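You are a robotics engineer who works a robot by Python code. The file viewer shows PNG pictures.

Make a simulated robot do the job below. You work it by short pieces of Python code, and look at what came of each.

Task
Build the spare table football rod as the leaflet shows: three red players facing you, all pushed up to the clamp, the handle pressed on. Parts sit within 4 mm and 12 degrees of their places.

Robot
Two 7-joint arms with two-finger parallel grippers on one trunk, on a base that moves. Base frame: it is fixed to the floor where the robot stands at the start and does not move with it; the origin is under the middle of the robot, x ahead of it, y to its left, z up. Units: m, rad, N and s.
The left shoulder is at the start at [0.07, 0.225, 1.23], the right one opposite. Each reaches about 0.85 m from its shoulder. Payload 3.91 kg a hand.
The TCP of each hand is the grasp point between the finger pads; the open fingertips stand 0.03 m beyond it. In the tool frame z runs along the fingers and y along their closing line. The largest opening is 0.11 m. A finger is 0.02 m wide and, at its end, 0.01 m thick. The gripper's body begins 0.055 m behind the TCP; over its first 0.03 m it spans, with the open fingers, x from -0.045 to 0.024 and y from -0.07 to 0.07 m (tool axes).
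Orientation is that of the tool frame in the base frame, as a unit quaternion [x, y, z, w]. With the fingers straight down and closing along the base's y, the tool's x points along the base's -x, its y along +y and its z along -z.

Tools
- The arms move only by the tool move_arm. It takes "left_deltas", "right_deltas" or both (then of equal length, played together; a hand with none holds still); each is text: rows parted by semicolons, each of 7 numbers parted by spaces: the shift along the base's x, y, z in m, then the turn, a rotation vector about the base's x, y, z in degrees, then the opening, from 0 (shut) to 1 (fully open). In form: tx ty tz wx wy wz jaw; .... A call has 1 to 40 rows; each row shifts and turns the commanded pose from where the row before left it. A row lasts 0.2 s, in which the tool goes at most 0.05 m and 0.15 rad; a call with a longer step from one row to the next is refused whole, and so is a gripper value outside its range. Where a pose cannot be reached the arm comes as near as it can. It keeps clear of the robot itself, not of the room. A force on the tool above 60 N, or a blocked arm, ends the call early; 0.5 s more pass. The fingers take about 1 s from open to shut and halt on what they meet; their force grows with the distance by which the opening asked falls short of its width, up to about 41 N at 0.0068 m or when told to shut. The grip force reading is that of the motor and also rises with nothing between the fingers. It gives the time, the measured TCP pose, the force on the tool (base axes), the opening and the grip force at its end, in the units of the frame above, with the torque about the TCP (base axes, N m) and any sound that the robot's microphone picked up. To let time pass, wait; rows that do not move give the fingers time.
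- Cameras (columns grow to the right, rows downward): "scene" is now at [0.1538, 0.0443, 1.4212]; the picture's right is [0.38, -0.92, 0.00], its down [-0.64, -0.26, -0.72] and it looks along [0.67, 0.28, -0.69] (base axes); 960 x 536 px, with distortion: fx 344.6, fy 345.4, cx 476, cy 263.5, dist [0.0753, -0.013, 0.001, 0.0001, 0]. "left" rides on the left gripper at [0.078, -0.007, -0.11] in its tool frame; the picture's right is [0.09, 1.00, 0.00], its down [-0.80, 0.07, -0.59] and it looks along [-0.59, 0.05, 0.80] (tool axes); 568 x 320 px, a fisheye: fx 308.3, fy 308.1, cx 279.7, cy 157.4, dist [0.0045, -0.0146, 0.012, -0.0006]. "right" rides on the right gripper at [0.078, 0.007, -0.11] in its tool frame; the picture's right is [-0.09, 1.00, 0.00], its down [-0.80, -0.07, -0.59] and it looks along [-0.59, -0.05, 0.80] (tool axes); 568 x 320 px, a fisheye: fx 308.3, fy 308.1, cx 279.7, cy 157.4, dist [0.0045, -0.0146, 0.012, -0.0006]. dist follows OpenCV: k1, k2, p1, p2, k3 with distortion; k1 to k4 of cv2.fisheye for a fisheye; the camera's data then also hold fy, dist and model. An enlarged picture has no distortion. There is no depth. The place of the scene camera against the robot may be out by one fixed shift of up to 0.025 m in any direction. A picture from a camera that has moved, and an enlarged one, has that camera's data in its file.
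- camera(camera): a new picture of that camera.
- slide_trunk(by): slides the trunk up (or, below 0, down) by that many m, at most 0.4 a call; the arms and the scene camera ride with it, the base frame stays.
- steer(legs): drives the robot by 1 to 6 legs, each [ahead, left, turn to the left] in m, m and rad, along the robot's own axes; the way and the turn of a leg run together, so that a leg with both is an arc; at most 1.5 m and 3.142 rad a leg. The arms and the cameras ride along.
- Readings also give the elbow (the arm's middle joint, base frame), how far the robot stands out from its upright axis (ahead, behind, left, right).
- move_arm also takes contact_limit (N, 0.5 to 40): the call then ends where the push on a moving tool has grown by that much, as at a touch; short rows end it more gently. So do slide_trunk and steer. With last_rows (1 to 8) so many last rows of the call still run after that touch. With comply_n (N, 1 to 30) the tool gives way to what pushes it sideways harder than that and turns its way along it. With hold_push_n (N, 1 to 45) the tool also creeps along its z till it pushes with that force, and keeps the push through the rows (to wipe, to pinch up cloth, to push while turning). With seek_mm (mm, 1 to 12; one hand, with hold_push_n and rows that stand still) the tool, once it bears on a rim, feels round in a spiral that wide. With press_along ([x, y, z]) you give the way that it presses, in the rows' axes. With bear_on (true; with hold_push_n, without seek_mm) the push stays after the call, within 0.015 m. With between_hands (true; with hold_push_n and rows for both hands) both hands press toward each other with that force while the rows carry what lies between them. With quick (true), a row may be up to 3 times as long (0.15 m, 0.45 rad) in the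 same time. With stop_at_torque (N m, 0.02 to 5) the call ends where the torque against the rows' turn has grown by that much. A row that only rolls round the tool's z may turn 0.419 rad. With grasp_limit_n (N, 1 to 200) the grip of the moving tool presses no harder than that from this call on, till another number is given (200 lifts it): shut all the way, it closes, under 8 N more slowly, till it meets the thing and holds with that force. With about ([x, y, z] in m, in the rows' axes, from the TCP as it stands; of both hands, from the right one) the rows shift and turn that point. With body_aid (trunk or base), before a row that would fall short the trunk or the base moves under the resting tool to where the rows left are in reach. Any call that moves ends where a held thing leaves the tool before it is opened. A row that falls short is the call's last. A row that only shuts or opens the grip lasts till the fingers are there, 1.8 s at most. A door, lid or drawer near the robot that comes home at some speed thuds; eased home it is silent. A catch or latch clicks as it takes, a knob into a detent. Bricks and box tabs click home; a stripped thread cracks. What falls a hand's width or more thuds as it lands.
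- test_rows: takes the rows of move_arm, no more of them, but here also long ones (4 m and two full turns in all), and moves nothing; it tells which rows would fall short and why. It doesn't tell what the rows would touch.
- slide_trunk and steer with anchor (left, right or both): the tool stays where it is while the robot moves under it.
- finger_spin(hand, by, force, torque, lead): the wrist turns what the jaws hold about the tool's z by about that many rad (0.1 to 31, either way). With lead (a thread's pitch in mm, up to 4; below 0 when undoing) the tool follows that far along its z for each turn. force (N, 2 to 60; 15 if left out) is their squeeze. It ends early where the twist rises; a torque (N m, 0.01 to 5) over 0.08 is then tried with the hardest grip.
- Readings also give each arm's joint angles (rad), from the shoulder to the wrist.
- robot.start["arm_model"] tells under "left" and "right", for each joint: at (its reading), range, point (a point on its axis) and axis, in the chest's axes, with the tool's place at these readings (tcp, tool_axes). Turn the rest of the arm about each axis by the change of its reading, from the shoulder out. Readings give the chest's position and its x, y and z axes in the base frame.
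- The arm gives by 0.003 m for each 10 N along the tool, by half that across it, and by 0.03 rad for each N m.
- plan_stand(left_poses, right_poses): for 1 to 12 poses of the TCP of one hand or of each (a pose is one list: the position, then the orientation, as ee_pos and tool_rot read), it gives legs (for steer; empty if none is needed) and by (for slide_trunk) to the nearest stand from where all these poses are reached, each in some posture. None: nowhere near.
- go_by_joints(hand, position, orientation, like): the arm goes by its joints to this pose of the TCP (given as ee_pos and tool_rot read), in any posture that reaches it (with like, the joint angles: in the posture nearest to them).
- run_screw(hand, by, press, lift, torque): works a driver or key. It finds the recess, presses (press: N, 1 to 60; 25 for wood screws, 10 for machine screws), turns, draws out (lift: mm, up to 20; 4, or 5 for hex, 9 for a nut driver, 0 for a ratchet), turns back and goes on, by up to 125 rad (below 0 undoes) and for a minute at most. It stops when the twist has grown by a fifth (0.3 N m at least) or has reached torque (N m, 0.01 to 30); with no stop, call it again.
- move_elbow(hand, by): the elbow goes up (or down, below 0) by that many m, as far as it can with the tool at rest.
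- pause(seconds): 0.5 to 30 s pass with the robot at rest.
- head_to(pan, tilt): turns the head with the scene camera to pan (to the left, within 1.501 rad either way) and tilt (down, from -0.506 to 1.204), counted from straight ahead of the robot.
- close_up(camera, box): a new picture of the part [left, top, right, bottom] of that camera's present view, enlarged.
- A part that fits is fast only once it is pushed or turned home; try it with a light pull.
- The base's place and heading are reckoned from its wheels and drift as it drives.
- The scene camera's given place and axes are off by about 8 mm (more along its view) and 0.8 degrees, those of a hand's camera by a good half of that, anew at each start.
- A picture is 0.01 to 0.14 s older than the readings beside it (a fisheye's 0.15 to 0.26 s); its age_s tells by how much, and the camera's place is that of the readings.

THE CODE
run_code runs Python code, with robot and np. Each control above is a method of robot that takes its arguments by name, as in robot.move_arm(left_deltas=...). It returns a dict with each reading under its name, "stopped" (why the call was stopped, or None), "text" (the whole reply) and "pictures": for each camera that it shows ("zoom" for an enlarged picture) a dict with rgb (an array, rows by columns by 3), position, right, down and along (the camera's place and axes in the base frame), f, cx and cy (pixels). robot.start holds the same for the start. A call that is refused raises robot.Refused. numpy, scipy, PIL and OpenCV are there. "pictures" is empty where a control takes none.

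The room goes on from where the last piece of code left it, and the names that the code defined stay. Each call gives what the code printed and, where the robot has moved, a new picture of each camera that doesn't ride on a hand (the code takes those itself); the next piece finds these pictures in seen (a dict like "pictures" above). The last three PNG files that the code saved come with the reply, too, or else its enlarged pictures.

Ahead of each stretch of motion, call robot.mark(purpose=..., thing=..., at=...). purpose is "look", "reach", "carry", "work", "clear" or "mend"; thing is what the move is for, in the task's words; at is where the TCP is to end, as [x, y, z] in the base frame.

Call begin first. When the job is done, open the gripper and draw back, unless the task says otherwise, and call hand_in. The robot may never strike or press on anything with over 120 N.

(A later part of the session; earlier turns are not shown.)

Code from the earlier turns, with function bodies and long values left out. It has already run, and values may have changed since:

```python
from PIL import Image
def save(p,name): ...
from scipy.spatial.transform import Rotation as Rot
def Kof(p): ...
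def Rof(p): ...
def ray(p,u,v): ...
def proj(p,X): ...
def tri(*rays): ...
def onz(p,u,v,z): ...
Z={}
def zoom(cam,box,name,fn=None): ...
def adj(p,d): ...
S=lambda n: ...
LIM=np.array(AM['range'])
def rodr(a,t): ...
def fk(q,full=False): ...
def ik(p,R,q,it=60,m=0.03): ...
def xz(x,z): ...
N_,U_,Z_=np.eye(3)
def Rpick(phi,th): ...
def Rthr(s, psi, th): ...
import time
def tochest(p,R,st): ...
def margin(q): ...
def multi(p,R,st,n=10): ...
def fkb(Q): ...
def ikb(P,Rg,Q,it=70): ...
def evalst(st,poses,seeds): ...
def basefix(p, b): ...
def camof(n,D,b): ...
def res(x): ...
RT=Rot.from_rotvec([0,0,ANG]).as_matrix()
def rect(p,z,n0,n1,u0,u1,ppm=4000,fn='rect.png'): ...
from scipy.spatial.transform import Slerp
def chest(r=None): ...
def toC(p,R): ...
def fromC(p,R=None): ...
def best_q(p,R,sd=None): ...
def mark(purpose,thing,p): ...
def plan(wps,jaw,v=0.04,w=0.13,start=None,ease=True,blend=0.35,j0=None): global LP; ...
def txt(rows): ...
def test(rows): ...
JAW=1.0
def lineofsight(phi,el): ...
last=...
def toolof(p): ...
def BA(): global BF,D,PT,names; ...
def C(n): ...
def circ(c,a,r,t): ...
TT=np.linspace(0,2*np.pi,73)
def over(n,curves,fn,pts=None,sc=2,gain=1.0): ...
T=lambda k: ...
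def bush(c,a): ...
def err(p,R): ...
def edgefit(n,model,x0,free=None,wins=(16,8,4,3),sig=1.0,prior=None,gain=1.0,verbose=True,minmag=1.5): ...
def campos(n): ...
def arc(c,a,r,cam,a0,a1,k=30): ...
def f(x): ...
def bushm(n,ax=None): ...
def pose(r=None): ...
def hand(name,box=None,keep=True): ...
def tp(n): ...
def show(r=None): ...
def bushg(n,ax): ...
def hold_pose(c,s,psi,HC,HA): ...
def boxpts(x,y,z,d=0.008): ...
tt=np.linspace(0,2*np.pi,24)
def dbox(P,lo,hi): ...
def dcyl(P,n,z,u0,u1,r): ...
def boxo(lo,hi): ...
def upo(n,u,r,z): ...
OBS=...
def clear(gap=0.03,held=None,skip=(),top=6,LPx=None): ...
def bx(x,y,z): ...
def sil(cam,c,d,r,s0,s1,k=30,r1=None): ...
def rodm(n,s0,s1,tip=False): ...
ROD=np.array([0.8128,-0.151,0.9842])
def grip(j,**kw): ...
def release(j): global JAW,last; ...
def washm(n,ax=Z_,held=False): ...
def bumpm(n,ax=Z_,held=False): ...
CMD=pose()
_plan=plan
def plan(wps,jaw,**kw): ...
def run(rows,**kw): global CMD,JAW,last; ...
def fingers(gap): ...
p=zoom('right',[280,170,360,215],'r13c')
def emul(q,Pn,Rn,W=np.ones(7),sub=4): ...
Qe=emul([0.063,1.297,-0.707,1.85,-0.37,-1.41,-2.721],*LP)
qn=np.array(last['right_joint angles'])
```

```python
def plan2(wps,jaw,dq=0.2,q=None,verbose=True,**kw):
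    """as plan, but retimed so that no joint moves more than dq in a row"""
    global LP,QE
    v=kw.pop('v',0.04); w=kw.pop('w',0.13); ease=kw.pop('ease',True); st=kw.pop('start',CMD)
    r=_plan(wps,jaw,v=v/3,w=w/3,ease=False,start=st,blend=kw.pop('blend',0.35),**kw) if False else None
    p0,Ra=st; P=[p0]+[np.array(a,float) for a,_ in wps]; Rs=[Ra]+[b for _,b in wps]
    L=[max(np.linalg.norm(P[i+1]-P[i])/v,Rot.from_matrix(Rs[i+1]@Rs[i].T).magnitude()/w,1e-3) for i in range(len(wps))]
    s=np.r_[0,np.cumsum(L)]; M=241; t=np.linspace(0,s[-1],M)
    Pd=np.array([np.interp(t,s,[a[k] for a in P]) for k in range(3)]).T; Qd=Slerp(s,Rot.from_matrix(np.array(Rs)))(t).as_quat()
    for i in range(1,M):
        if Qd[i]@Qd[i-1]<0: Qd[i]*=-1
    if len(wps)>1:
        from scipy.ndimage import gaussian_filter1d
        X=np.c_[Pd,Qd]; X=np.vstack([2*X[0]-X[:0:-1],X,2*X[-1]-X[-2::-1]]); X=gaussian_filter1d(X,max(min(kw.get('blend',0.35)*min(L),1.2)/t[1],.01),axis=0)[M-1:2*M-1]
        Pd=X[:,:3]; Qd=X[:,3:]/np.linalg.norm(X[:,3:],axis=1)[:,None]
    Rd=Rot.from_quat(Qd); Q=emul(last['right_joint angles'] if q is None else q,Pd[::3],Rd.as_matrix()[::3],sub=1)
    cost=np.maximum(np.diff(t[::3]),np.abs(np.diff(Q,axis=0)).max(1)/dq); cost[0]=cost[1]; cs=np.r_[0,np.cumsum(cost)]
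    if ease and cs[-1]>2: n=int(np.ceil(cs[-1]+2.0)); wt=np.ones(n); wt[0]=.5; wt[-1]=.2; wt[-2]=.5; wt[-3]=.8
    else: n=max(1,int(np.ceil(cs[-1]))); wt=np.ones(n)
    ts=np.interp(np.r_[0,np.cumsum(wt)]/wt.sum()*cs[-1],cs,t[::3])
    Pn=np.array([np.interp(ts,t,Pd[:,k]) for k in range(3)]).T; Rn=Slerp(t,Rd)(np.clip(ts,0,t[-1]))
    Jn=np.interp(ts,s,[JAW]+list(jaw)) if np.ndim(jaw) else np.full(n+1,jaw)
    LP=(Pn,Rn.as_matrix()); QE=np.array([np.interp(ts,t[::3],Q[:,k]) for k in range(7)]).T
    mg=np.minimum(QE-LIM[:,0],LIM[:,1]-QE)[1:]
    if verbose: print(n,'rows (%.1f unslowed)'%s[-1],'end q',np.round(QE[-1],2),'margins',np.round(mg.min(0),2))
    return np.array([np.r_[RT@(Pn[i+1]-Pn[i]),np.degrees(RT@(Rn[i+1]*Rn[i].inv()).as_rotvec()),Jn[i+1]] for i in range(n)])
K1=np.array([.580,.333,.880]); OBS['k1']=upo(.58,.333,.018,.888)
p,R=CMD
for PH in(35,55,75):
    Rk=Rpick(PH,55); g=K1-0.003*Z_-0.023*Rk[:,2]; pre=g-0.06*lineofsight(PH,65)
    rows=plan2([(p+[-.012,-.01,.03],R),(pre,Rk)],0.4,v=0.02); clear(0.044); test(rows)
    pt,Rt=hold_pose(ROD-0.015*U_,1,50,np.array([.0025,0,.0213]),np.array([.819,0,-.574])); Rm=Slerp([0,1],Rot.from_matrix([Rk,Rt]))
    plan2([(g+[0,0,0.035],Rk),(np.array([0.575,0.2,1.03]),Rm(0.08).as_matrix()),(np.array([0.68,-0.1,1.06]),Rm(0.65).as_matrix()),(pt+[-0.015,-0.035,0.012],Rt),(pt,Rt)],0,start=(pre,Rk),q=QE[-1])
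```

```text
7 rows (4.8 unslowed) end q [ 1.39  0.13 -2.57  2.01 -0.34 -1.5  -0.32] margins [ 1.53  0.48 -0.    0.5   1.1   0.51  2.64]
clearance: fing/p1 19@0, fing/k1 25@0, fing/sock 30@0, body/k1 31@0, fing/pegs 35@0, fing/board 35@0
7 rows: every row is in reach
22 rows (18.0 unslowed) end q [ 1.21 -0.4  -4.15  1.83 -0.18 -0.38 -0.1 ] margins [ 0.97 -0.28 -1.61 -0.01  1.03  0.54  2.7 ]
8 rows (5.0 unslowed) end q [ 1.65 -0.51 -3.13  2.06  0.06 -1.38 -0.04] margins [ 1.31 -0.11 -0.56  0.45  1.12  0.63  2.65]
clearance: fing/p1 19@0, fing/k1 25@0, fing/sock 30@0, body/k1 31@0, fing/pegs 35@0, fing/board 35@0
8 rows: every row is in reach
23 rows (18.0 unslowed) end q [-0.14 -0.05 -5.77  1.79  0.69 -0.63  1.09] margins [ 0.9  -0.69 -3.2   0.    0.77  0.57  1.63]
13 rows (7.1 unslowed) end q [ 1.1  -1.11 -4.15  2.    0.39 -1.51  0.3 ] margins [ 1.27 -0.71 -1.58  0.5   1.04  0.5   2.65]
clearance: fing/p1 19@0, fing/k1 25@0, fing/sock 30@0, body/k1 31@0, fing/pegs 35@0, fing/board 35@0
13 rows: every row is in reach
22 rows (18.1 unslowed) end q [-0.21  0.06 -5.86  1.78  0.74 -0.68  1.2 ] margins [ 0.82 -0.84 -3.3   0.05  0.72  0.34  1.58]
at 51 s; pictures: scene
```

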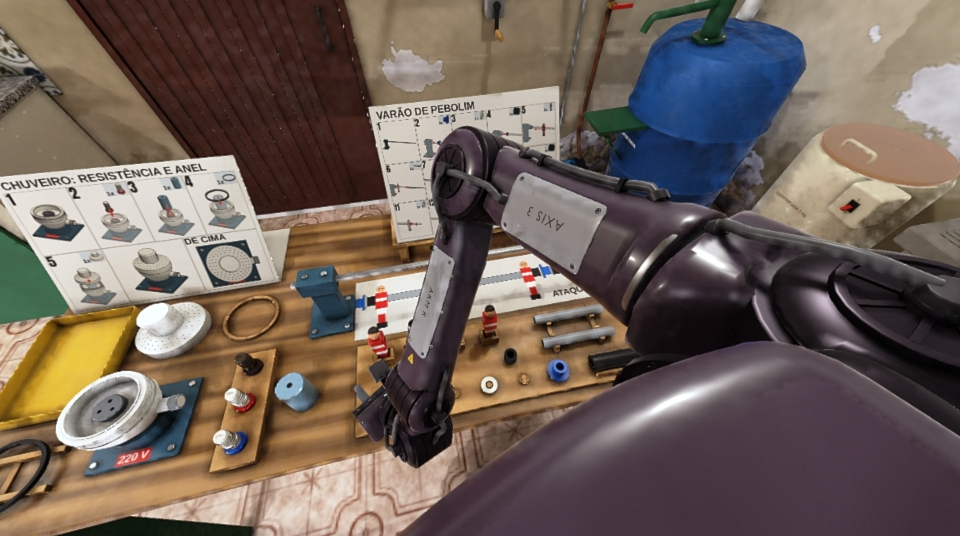

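```python
def jpath(qa,qb,n=20):
    Q=qa+np.outer(np.linspace(0,1,n+1),qb-qa); t,R,ps,_=fkb(Q); c,A=chest()
    return fromC(t),RT.T@A@R
PH=70; Rk=Rpick(PH,55); g=K1-0.003*Z_-0.023*Rk[:,2]; pre=g-0.085*lineofsight(PH,68); qb,m=best_q(pre,Rk); print(pre,qb,m)
for up in([0,0,0],[-.012,-.012,.06],[-.02,-.02,.09]):
    if np.any(up): rows=plan2([(p+up,R)],0.4,v=0.025); qa=QE[-1]; clear(0.044)
    else: qa=np.array(last['right_joint angles'])
    J=jpath(qa,qb); print(np.round(J[0][::2],3).T); clear(0.044,LPx=J)
```

```text
[0.5627 0.2854 0.969 ] [ 0.5175  1.0983 -1.6397  2.1171  0.3177 -0.371  -2.3738] 0.39621795944901717
[[0.599 0.559 0.525 0.498 0.481 0.476 0.48  0.494 0.513 0.537 0.563]
 [0.36  0.352 0.349 0.349 0.35  0.35  0.347 0.339 0.326 0.308 0.285]
 [0.922 0.9   0.889 0.887 0.891 0.899 0.91  0.923 0.937 0.952 0.969]]
clearance: fing/k1 -17@2.5, fing/pegs -7@3, fing/board -5@4.5, fing/table -1@6, fing/p1 20@0, fing/sock 30@0
5 rows (2.5 unslowed) end q [ 1.47  0.23 -2.4   2.   -0.43 -1.36 -0.41] margins [1.5  0.49 0.03 0.51 1.03 0.65 2.6 ]
clearance: fing/p1 19@0, fing/k1 25@0, fing/sock 30@0, body/k1 31@0, fing/pegs 35@0, fing/board 35@0
[[0.587 0.558 0.532 0.512 0.499 0.494 0.498 0.508 0.523 0.542 0.563]
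 [0.351 0.349 0.349 0.35  0.351 0.351 0.347 0.339 0.326 0.308 0.285]
 [0.982 0.961 0.947 0.94  0.938 0.939 0.943 0.948 0.953 0.96  0.969]]
clearance: fing/k1 26@5, fing/p1 31@0, fing/pegs 43@5, fing/board 43@8, fing/table 49@9, body/p2 51@20
6 rows (3.8 unslowed) end q [ 1.46  0.34 -2.3   2.11 -0.5  -1.4  -0.47] margins [1.5  0.49 0.04 0.4  0.97 0.6  2.53]
clearance: fing/p1 19@0, fing/k1 25@0, fing/sock 30@0, body/k1 31@0, fing/pegs 35@0, fing/board 35@0
[[0.579 0.556 0.535 0.518 0.508 0.504 0.506 0.515 0.528 0.545 0.563]
 [0.343 0.342 0.343 0.344 0.345 0.345 0.342 0.335 0.323 0.306 0.285]
 [1.012 0.99  0.975 0.965 0.959 0.957 0.957 0.958 0.96  0.964 0.969]]
clearance: fing/k1 38@15, fing/p1 44@0, body/p2 51@20, fing/pegs 55@14.5, fing/pB 57@20, fing/board 59@12
at 51 s; pictures: none, as the robot has not moved
```

```python
e=p+[-.025,-.025,.08]; rows=plan2([(p+[-.003,-.003,.02],R),(e,R)],0.4,v=0.025); clear(0.044); r=test(rows)
mark('mend','first black bumper, pushed out of place',e); run(rows); hand('r14'); hand('r14a',[200,60,400,210]); zoom('left',[60,40,125,105],'l14')
```

```text
6 rows (3.5 unslowed) end q [ 1.46  0.31 -2.35  2.1  -0.47 -1.42 -0.44] margins [1.5  0.49 0.04 0.41 1.   0.59 2.56]
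clearance: fing/p1 19@0, fing/k1 25@0, fing/sock 30@0, body/k1 31@0, fing/pegs 35@0, fing/board 35@0
6 rows: every row is in reach
t 53.2 stop None | p [0.5741 0.336  0.9999] F [-0.3 -0.1  0.2] T [-0.03 -0.01 -0.05] gap 0.0445 grip 0.0 
   q [1.47, 0.316, -2.36, 2.114, -0.475, -1.421, -0.429] []
   miss mm [ 0.02 -1.86 -1.71] deg [-0.24  0.35 -0.05]
at 53 s; pictures: scene, r14.png, r14a.png, l14.png
```

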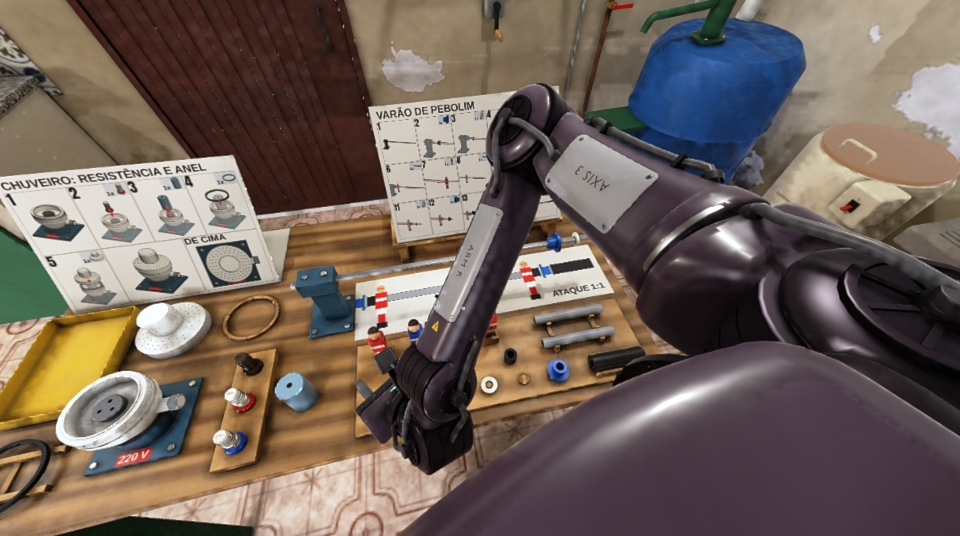

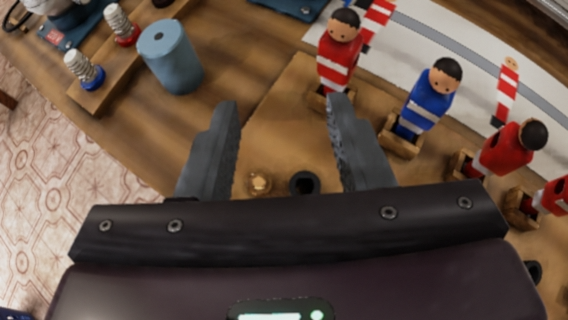

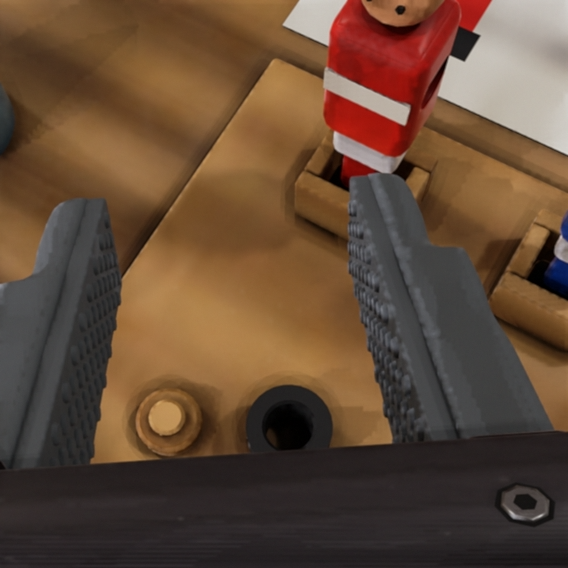

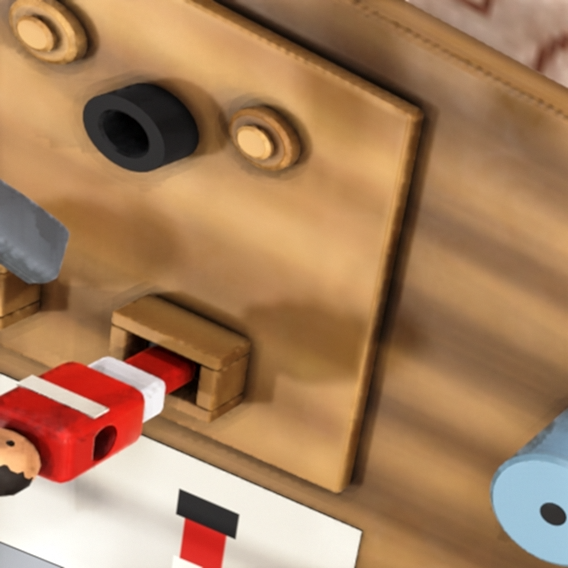

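```python
K1=RT.T@onz(C('r14a'),289,426,.8797); print(K1); OBS['k1']=upo(K1[0],K1[1],.014,.88)
OBS['pegs']=lambda P:np.min([dbox(P,[.561,u-.011,.85],[.583,u+.011,.871]) for u in(.369,.297,.2245,.152,.08)],axis=0)
PH=75; Rk=Rpick(PH,55); g=K1-0.003*Z_-0.023*Rk[:,2]; pre=g-0.075*lineofsight(PH,68); qb,m=best_q(pre,Rk); print(pre,qb,m)
clear(0.044,LPx=jpath(np.array(last['right_joint angles']),qb)); clear(0.044,LPx=(np.array([g]),np.array([Rk])),skip=('k1',))
def byj(p,R,q):
    global last,CMD
    last=robot.go_by_joints(hand='right',position=[float(a) for a in RT@p],orientation=[float(a) for a in Rot.from_matrix(RT@R).as_quat()],like=[float(a) for a in q]); show(); CMD=(np.array(p),R); err(p,R); time.sleep(.45)
mark('mend','first black bumper, pushed out of place',pre); byj(pre,Rk,qb)
hand('r15a',[200,0,400,200],False)
xk,E=edgefit('r15a',bumpm('r15a'),np.r_[K1,0,0,0],free=[0,1,2],wins=(16,8,4,3))
xk2,_=edgefit('r15a',bumpm('r15a'),np.r_[K1,0,0,0,.0135,.02],free=[0,1,6,7],wins=(16,8,4,3))
over('r15a',bumpm('r15a')(xk),'o.png',E,sc=1)
```

```text
[0.5874 0.3321 0.8797]
[0.5753 0.2868 0.9594] [ 0.5659  1.1009 -1.6247  2.0521  0.2033 -0.2663 -2.3401] 0.4611487941733463
clearance: body/p2 32@20, fing/k1 37@15.5, body/pB 44@19, fing/pB 45@20, fing/pegs 48@14, fing/p1 49@0
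clearance: fing/board 3@0, fing/pegs 11@0, fing/table 11@0, body/pegs 14@0, body/pB 20@0, body/board 24@0
t 56.6 stop None | p [0.576  0.2882 0.9592] F [-0.3 -0.4 -0.4] T [-0.01  0.01 -0.01] gap 0.0445 grip 0.1 
   q [0.539, 1.107, -1.602, 2.054, 0.206, -0.264, -2.351] []
   miss mm [ 0.74  1.4  -0.23] deg [-0.07 -0.05 -0.24]
r15a fit [0.5877 0.3345 0.879  0.     0.     0.    ] n 109 / 110 med 0.24
r15a fit [0.5877 0.3342 0.8797 0.     0.     0.     0.0135 0.0197] n 109 / 110 med 0.23
at 57 s; pictures: scene, o.png
```

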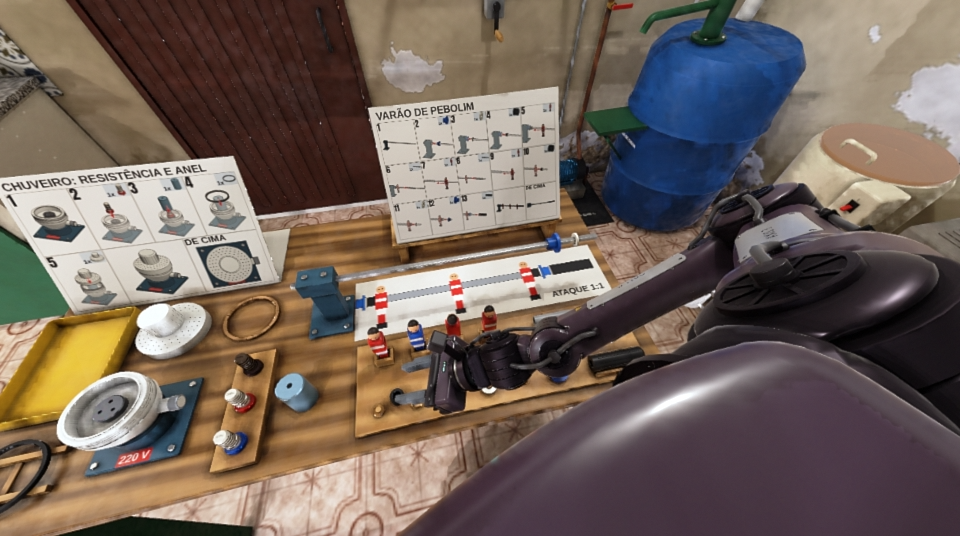

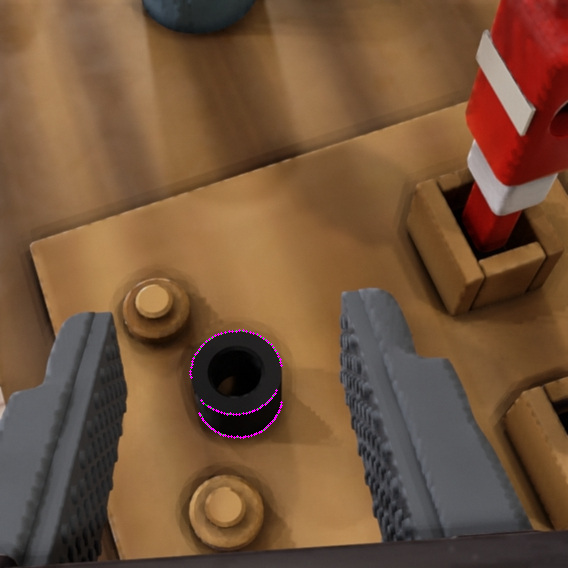

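```python
K1=xk[:3].copy(); K1[2]=.8793; g=K1-0.003*Z_-0.0225*Rk[:,2]
rows=plan2([(g,Rk)],0.4,v=0.016); clear(0.044,skip=('k1',)); test(rows)
mark('reach','first black bumper',g); run(rows)
hand('r16a',[220,40,350,190],False); x,E=edgefit('r16a',bumpm('r16a'),xk,free=[0,1,2],wins=(20,10,6,4,3)); p,R=tp('r16a'); inh=R.T@(x[:3]-p); print('in tool',inh,Rk.T@(K1-g))
if abs(inh[1])<0.003 and np.linalg.norm((inh-Rk.T@(K1-g))[[0,2]])<0.003:
    grip(0,grasp_limit_n=25)
    hand('r16b',[220,40,350,190],False); x,E=edgefit('r16b',bumpm('r16b',held=True),x,free=[0,1,2],wins=(24,12,6,4,3),gain=1.6); p,R=tp('r16b')
    HC=R.T@(x[:3]-p); HA=R.T@Z_; print(HC,HA); over('r16b',bumpm('r16b',held=True)(x),'o.png',E,sc=1,gain=1.6)
```

```text
7 rows (4.8 unslowed) end q [ 0.51  0.88 -1.61  1.76  0.23 -0.19 -2.35] margins [1.66 1.28 0.95 0.49 1.23 1.75 0.65]
clearance: fing/board 3@7, fing/pegs 8@7, fing/table 11@7, body/pegs 15@7, body/pB 20@7, body/board 23@7
7 rows: every row is in reach
t 58.5 stop None | p [0.5835 0.3174 0.8883] F [1.  0.1 0.1] T [ 0.04 -0.01 -0.01] gap 0.0445 grip 0.1 
   q [0.496, 0.885, -1.607, 1.766, 0.244, -0.194, -2.365] []
   miss mm [ 0.5   0.72 -0.91] deg [-0.07 -0.05 -0.24]
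r16a fit [0.5884 0.3329 0.8799 0.     0.     0.    ] n 88 / 110 med 0.22
in tool [0.0025 0.0007 0.0181] [0.0025 0.     0.0208]
t 59.8 stop None | p [0.5824 0.3162 0.8883] F [ 0.1 -0.   0.1] T [0.01 0.02 0.03] gap 0.0252 grip 23.4 
   q [0.499, 0.887, -1.607, 1.772, 0.237, -0.197, -2.361] []
   miss mm [-0.54 -0.51 -0.91] deg [-0.22  0.09 -0.09]
r16b fit [0.5866 0.3321 0.8794 0.     0.     0.    ] n 109 / 110 med 0.23
[ 0.0022 -0.0001  0.0185] [ 0.8166 -0.0027 -0.5772]
at 60 s; pictures: scene, o.png
```

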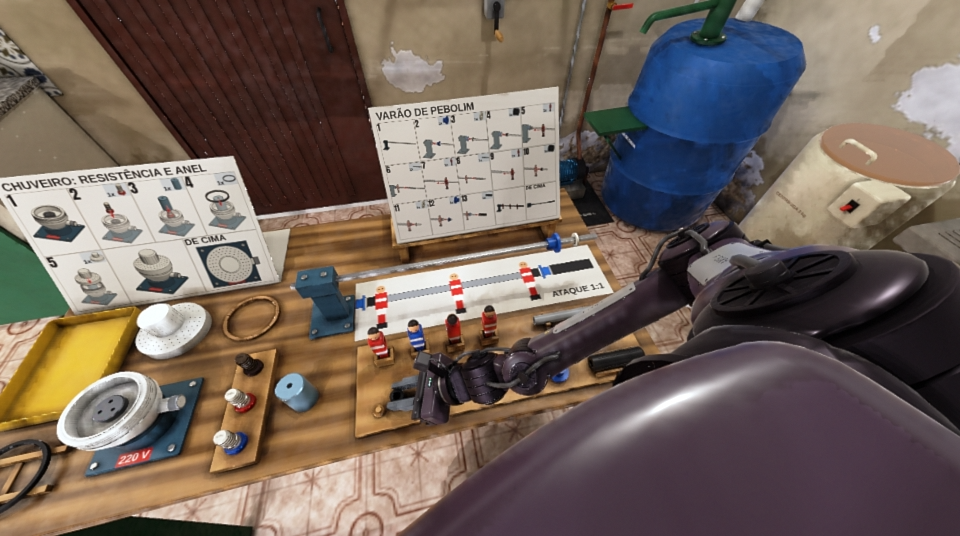

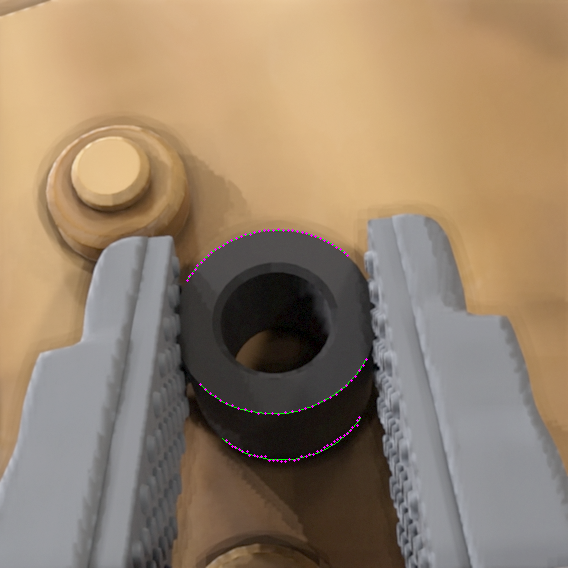

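```python
del OBS['k1']; ROD=np.array([.8125,-.151,.984])
pt,Rt=hold_pose(ROD-0.015*U_,1,50,HC,HA)
p,R=CMD; Rm=Slerp([0,1],Rot.from_matrix([R,Rt]))
wps=[(p+[-.002,0,0.035],R),(np.array([0.575,0.2,1.035]),Rm(0.08).as_matrix()),(np.array([0.68,-0.1,1.06]),Rm(0.65).as_matrix()),(pt+[-0.015,-0.035,0.012],Rt),(pt,Rt)]
rows=plan2(wps,0.0); clear(0.026,circ(HC-.02*HA,HA,.0135,tt),skip=('board','table'),top=8); r=test(rows)
if 'every row' in r['text'] and np.minimum(QE-LIM[:,0],LIM[:,1]-QE).min()>0.15:
    mark('carry','first black bumper',pt); run(rows); hand('r17a',[195,0,375,180],False); n='r17a'; p,R=tp(n)
    xr,E=edgefit(n,rodm(n,.006,.028),np.r_[ROD,.007,0,0],free=[0,2],wins=(20,12,6,4),gain=1.5)
    print(p+R@HC, RT.T@(Z[n]['raw']-Z[n]['position']))
    over(n,rodm(n,.006,.028,True)(xr)+bumpm(n,R@HA,True)(np.r_[p+R@HC,0,0,0]),'o.png',E,gain=1.5)
```

```text
21 rows (18.3 unslowed) end q [ 0.59  1.49 -1.36  1.79 -0.42 -1.21 -2.49] margins [1.67 0.51 0.97 0.04 1.05 0.8  0.48]
clearance: fing/rod 7@21, fing/pegs 10@0, held/pegs 11@0.5, body/pegs 15@0, body/pB 20@0, body/sock 27@0, body/p2 28@2.5, cam/rod 29@21
21 rows: every row is in reach
at 60 s; pictures: scene
```

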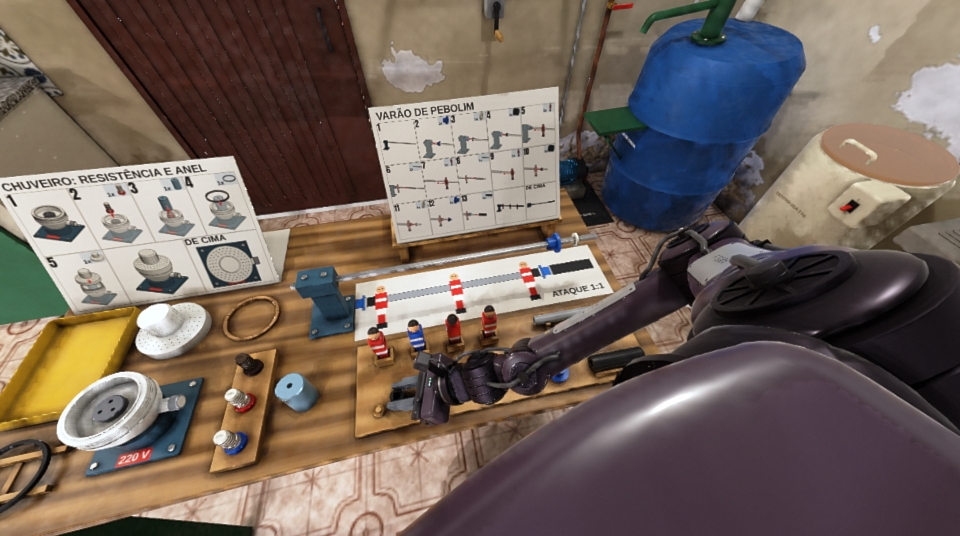

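```python
def okq(m=0.15): return np.minimum(QE-LIM[:,0],LIM[:,1]-QE)[1:].min()>m
wps=[(p+[-.002,0,0.035],R),(np.array([0.595,0.30,1.04]),Rm(0.03).as_matrix()),(np.array([0.70,0.12,1.06]),Rm(0.25).as_matrix()),(np.array([0.755,-0.12,1.045]),Rm(0.8).as_matrix()),(pt+[-0.015,-0.035,0.012],Rt),(pt,Rt)]
rows=plan2(wps,0.0); clear(0.026,circ(HC-.02*HA,HA,.0135,tt),skip=('board','table','pegs'),top=10); r=test(rows)
if 'every row' in r['text'] and okq():
    mark('carry','first black bumper',pt); run(rows); hand('r17a',[195,0,375,180],False); n='r17a'; p,R=tp(n)
    xr,E=edgefit(n,rodm(n,.006,.028),np.r_[ROD,.007,0,0],free=[0,2],wins=(20,12,6,4),gain=1.5)
    print(p+R@HC, RT.T@(Z[n]['raw']-Z[n]['position']))
    over(n,rodm(n,.006,.028,True)(xr)+bumpm(n,R@HA,True)(np.r_[p+R@HC,0,0,0]),'o.png',E,gain=1.5)
```

```text
22 rows (19.7 unslowed) end q [ 0.65  1.49 -1.43  1.79 -0.43 -1.21 -2.48] margins [1.67 0.78 0.97 0.22 0.87 0.8  0.48]
clearance: fing/rod 7@22, body/pB 20@0, body/p2 25@3, body/sock 27@0, cam/rod 29@22, cam/b1 30@20.5, held/rod 31@17.5, body/w1 32@22, held/p2 33@7.5, fing/w1 34@22
22 rows: every row is in reach
t 64.6 stop None | p [ 0.799  -0.1583  0.9944] F [-0.2  0.2  0. ] T [-0.02 -0.03  0.  ] gap 0.0252 grip 23.3 
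   q [0.579, 1.499, -1.36, 1.808, -0.41, -1.208, -2.492] []
   miss mm [-0.97 -1.16 -0.23] deg [-0.18  0.17  0.2 ]
r17a fit [ 0.8137 -0.151   0.9817  0.007   0.      0.    ] n 58 / 60 med 0.15
[ 0.8115 -0.1672  0.9837] [-0.0006 -0.0001  0.    ]
at 65 s; pictures: scene, o.png
```

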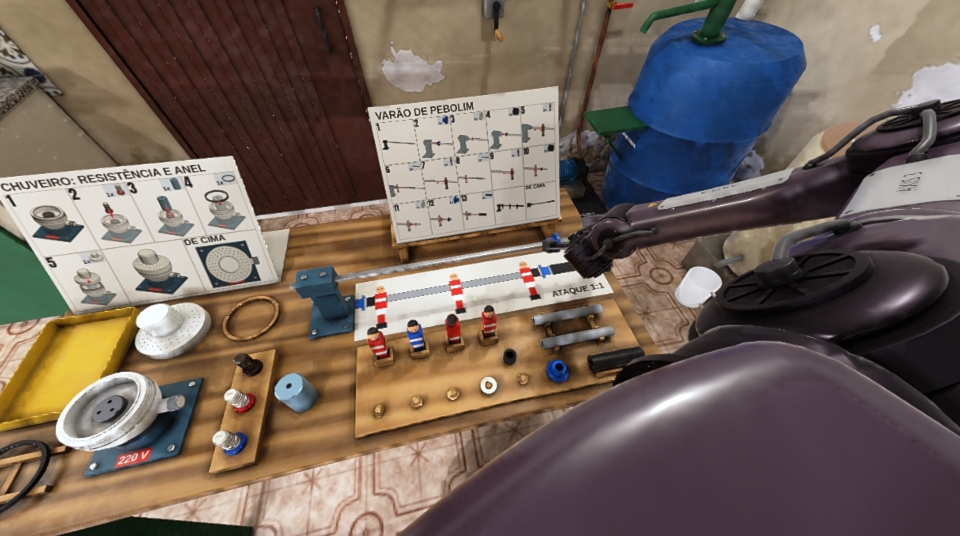

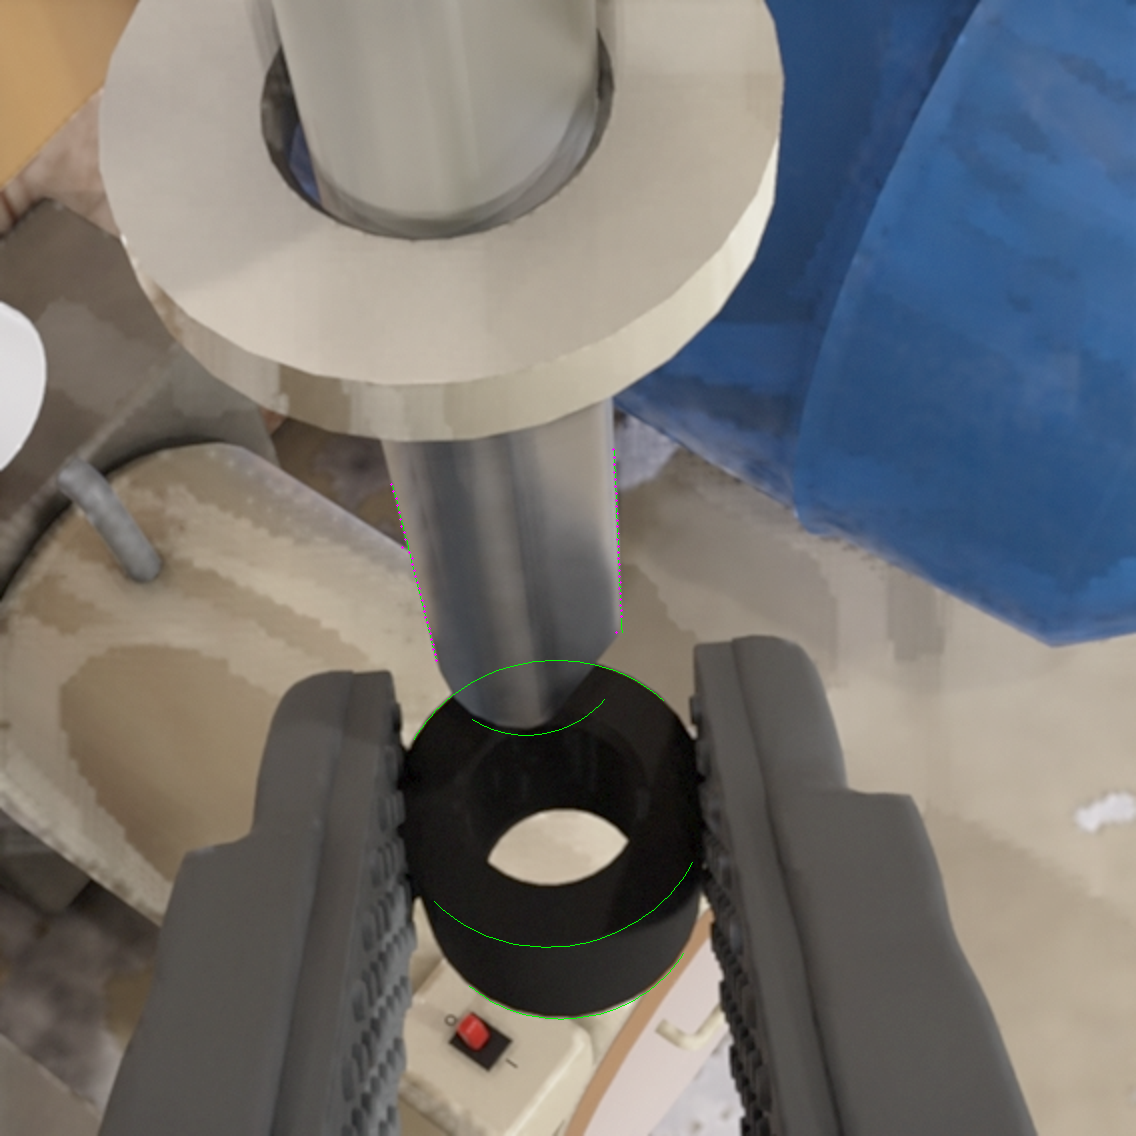

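```python
n='r17a'; cam=campos(n)
def wm(x):
    a=Rot.from_rotvec(x[3:6]).apply(U_); c=x[:3]; r=.016
    return [arc(c,a,r,cam,-100,100,60),arc(c-.004*a,a,r,cam,-55,55,40),arc(c,a,.0085,cam,-100,100,40)]
xw,E=edgefit(n,wm,np.r_[.8125,-.098,.9835,0,0,0],free=[0,1,2],wins=(30,16,8,4),minmag=.8)
xw,E=edgefit(n,wm,xw,free=[0,1,2,3,5],wins=(8,4,3),minmag=.8)
for s0,s1 in((.006,.015),(.015,.03),(.058,.07)): edgefit(n,rodm(n,s0,s1),np.r_[ROD,.007,0,0],free=[0,2],wins=(10,6,4),gain=1.5)
for nn in('r5a','r10a'):
    for s0,s1 in((.006,.015),(.015,.03),(.03,.05)): edgefit(nn,rodm(nn,s0,s1),np.r_[ROD,.007,0,0],free=[0,2],wins=(10,6,4),gain=1.5)
over(n,wm(xw)+rodm(n,.006,.07)(np.r_[ROD,.007,0,0]),'o.png',E,gain=1.5)
```

```text
r17a fit [ 0.8128 -0.0982  0.9818  0.      0.      0.    ] n 107 / 140 med 0.63
r17a fit [ 0.8128 -0.0982  0.9817  0.013   0.     -0.0017] n 103 / 140 med 0.48
r17a fit [ 0.8137 -0.151   0.9817  0.007   0.      0.    ] n 56 / 60 med 0.25
r17a fit [ 0.8136 -0.151   0.9817  0.007   0.      0.    ] n 60 / 60 med 0.23
r17a fit [ 0.8116 -0.151   0.9842  0.007   0.      0.    ] n 29 / 60 med 0.33
r5a fit [ 0.8131 -0.151   0.9838  0.007   0.      0.    ] n 60 / 60 med 0.24
r5a fit [ 0.8131 -0.151   0.9839  0.007   0.      0.    ] n 60 / 60 med 0.24
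r5a fit [ 0.8131 -0.151   0.9839  0.007   0.      0.    ] n 44 / 60 med 0.24
r10a fit [ 0.8117 -0.151   0.9831  0.007   0.      0.    ] n 59 / 60 med 0.22
r10a fit [ 0.8115 -0.151   0.9835  0.007   0.      0.    ] n 59 / 60 med 0.23
r10a fit [ 0.8114 -0.151   0.9837  0.007   0.      0.    ] n 60 / 60 med 0.23
at 65 s; pictures: o.png
```

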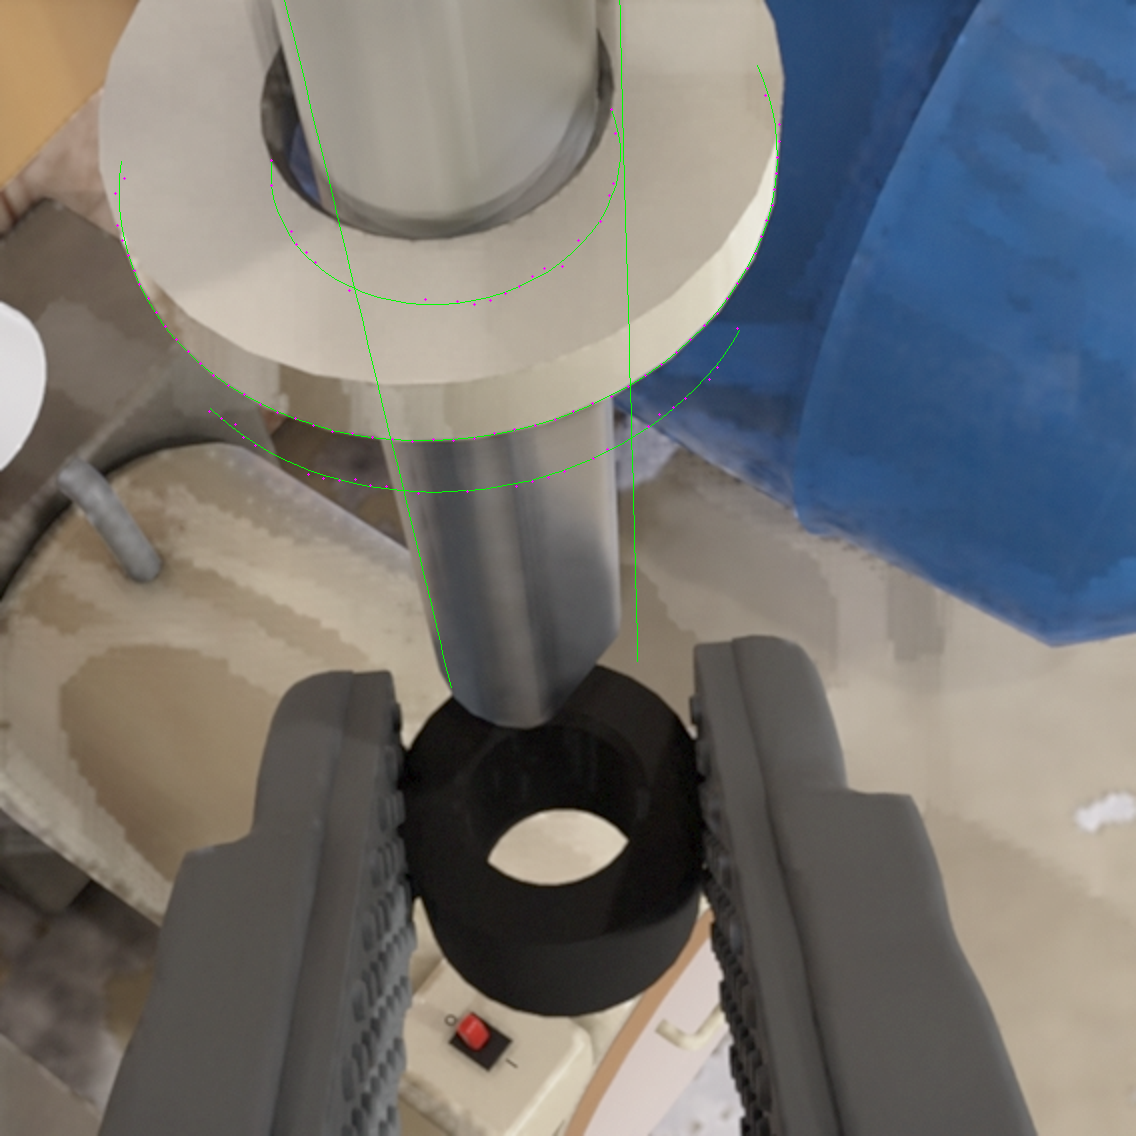

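```python
p,R=CMD; e=p+np.array([.0014,.0105,-.0018])
rows=plan2([(e,R)],0.0,v=0.006,ease=False); run(rows)
hand('r18a',[195,0,375,180],False); n='r18a'; p,R=tp(n)
xr,E=edgefit(n,rodm(n,.006,.025),np.r_[.8133,-.151,.982,.007,0,0],free=[0,2],wins=(16,10,6,4),gain=1.5); c=p+R@HC; print(c)
over(n,rodm(n,.006,.025,True)(xr)+bumpm(n,R@HA,True)(np.r_[c,0,0,0]),'o.png',E,gain=1.5,sc=1)
d=(xr[:3]-c)*[1,0,1]; print(d)
if np.linalg.norm(d)<0.002:
    p,R=CMD; e=p+d+U_*(ROD[1]+0.029-c[1])
    rows=plan2([(p+d+0.002*U_,R),(e,R)],0.0,v=0.005,ease=False,blend=0); clear(0.026,skip=(('fing','rod'),))
    mark('carry','first black bumper',e); run(rows,contact_limit=10); hand('r19a',[195,0,375,180])
```

```text
2 rows (1.8 unslowed) end q [ 0.59  1.46 -1.34  1.8  -0.47 -1.24 -2.46] margins [1.74 1.09 1.22 0.71 1.   0.77 0.53]
t 65.4 stop None | p [ 0.8013 -0.1459  0.9917] F [0.1 0.1 0.3] T [ 0.01 -0.   -0.01] gap 0.0252 grip 23.6 
   q [0.583, 1.468, -1.346, 1.799, -0.449, -1.229, -2.471] []
   miss mm [-0.08  0.73 -1.13] deg [-0.07  0.09  0.18]
r18a fit [ 0.8135 -0.151   0.9831  0.007   0.      0.    ] n 60 / 60 med 0.22
[ 0.8138 -0.1548  0.981 ]
[-0.0003  0.      0.002 ]
at 65 s; pictures: scene, o.png
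```

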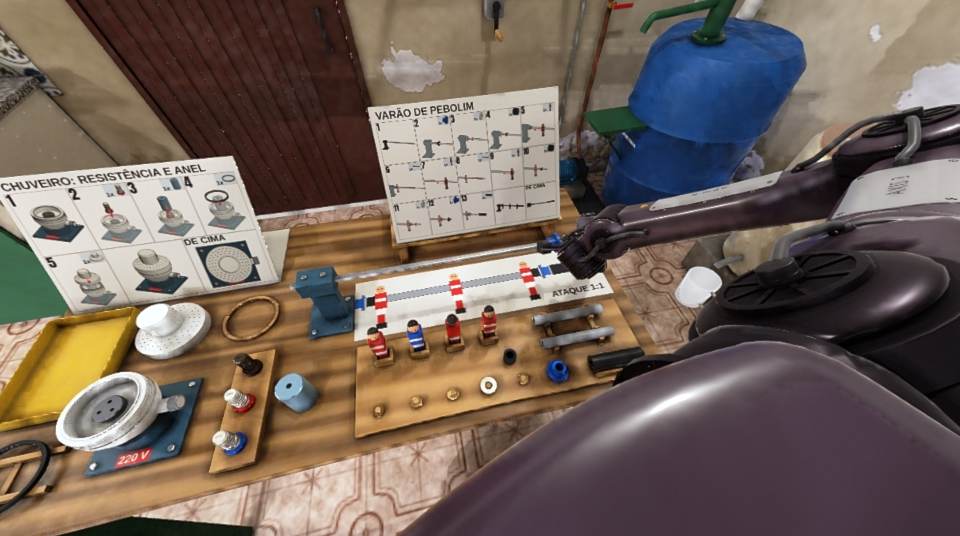

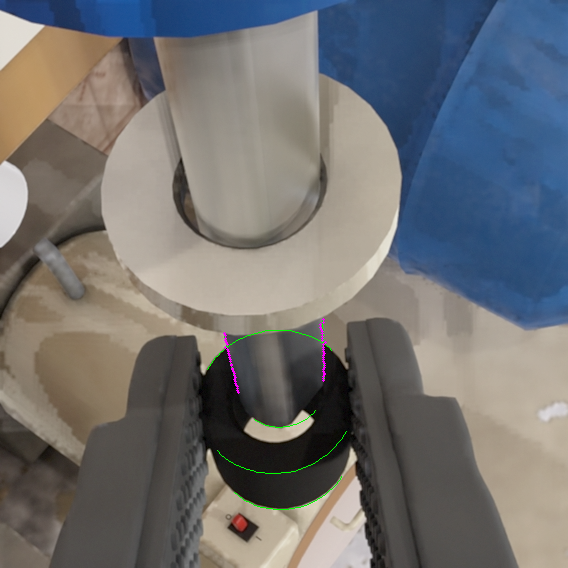

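```python
d=np.array([-.0005,0,.0014]); p,R=CMD; e=p+d+U_*(ROD[1]+0.030-c[1])
rows=plan2([(p+d+0.002*U_,R),(e,R)],0.0,v=0.005,ease=False,blend=0); clear(0.026,skip=(('fing','rod'),))
mark('carry','first black bumper',e); run(rows,contact_limit=12); hand('r19a',[195,0,375,180])
```

```text
7 rows (6.9 unslowed) end q [ 0.57  1.37 -1.24  1.8  -0.68 -1.31 -2.33] margins [1.72 1.11 1.24 0.71 0.79 0.7  0.56]
clearance: fing/w1 0@7, body/b1 25@7, cam/rod 27@0, fing/b1 30@7, body/w1 30@0, cam/b1 35@0
t 67.2 stop None | p [ 0.7998 -0.113   0.9948] F [-1.6 -0.5  0.2] T [-0.02  0.01  0.01] gap 0.0252 grip 23.6 
   q [0.564, 1.386, -1.246, 1.808, -0.663, -1.304, -2.334] []
   miss mm [-1.15 -0.21  0.57] deg [-0.09  0.31  0.09]
at 67 s; pictures: scene, r19a.png
```

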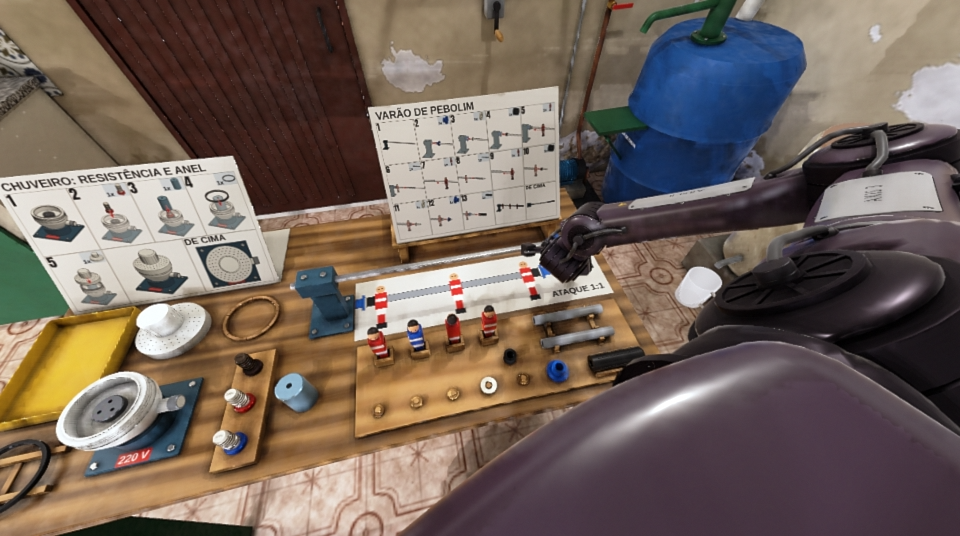

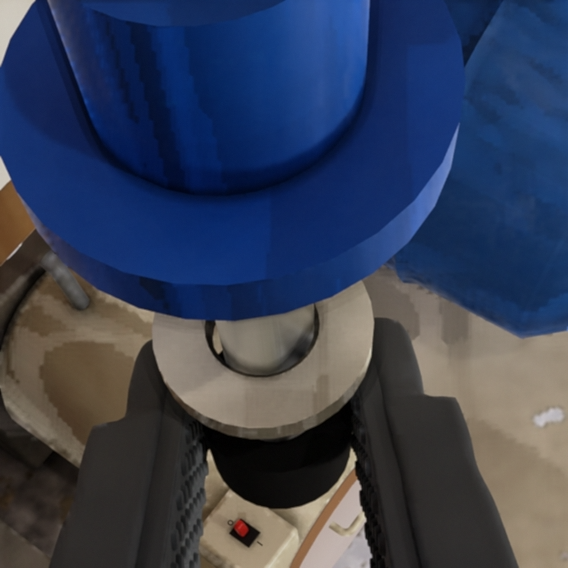

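```python
def player(x):
    c=x[:3]; R=Rot.from_rotvec(x[3:6]).as_matrix(); t,w,rh,zh=x[6:10]; L=[]
    def rc(y,a,z0,z1): return c+np.array([[-a,y,z0],[a,y,z0],[a,y,z1],[-a,y,z1],[-a,y,z0]])@R.T
    L+=[rc(-w,t,-.026,.0206),rc(w,t,-.026,.0206),circ(c+R@[0,-w,0],R[:,1],.0085,TT)]
    L+=[c+np.array([[-t-.001,-w+.001,-.0043],[-t-.001,w-.001,-.0043],[-t-.001,w-.001,.0043],[-t-.001,-w+.001,.0043],[-t-.001,-w+.001,-.0043]])@R.T]
    h=c+R@[0,0,zh]; L.append(circ(h,CAM-h,rh,TT)); return L
x0=np.array([.677,.3545,.9395,0,0,0,.011,.0143,.0115,.032])
ims=[]
for n in('r2a','r14a','r15a'):
    CAM=campos(n); over(n,player(x0),'o%s.png'%n)
```

```text
at 67 s; pictures: or2a.png, or14a.png, or15a.png
```

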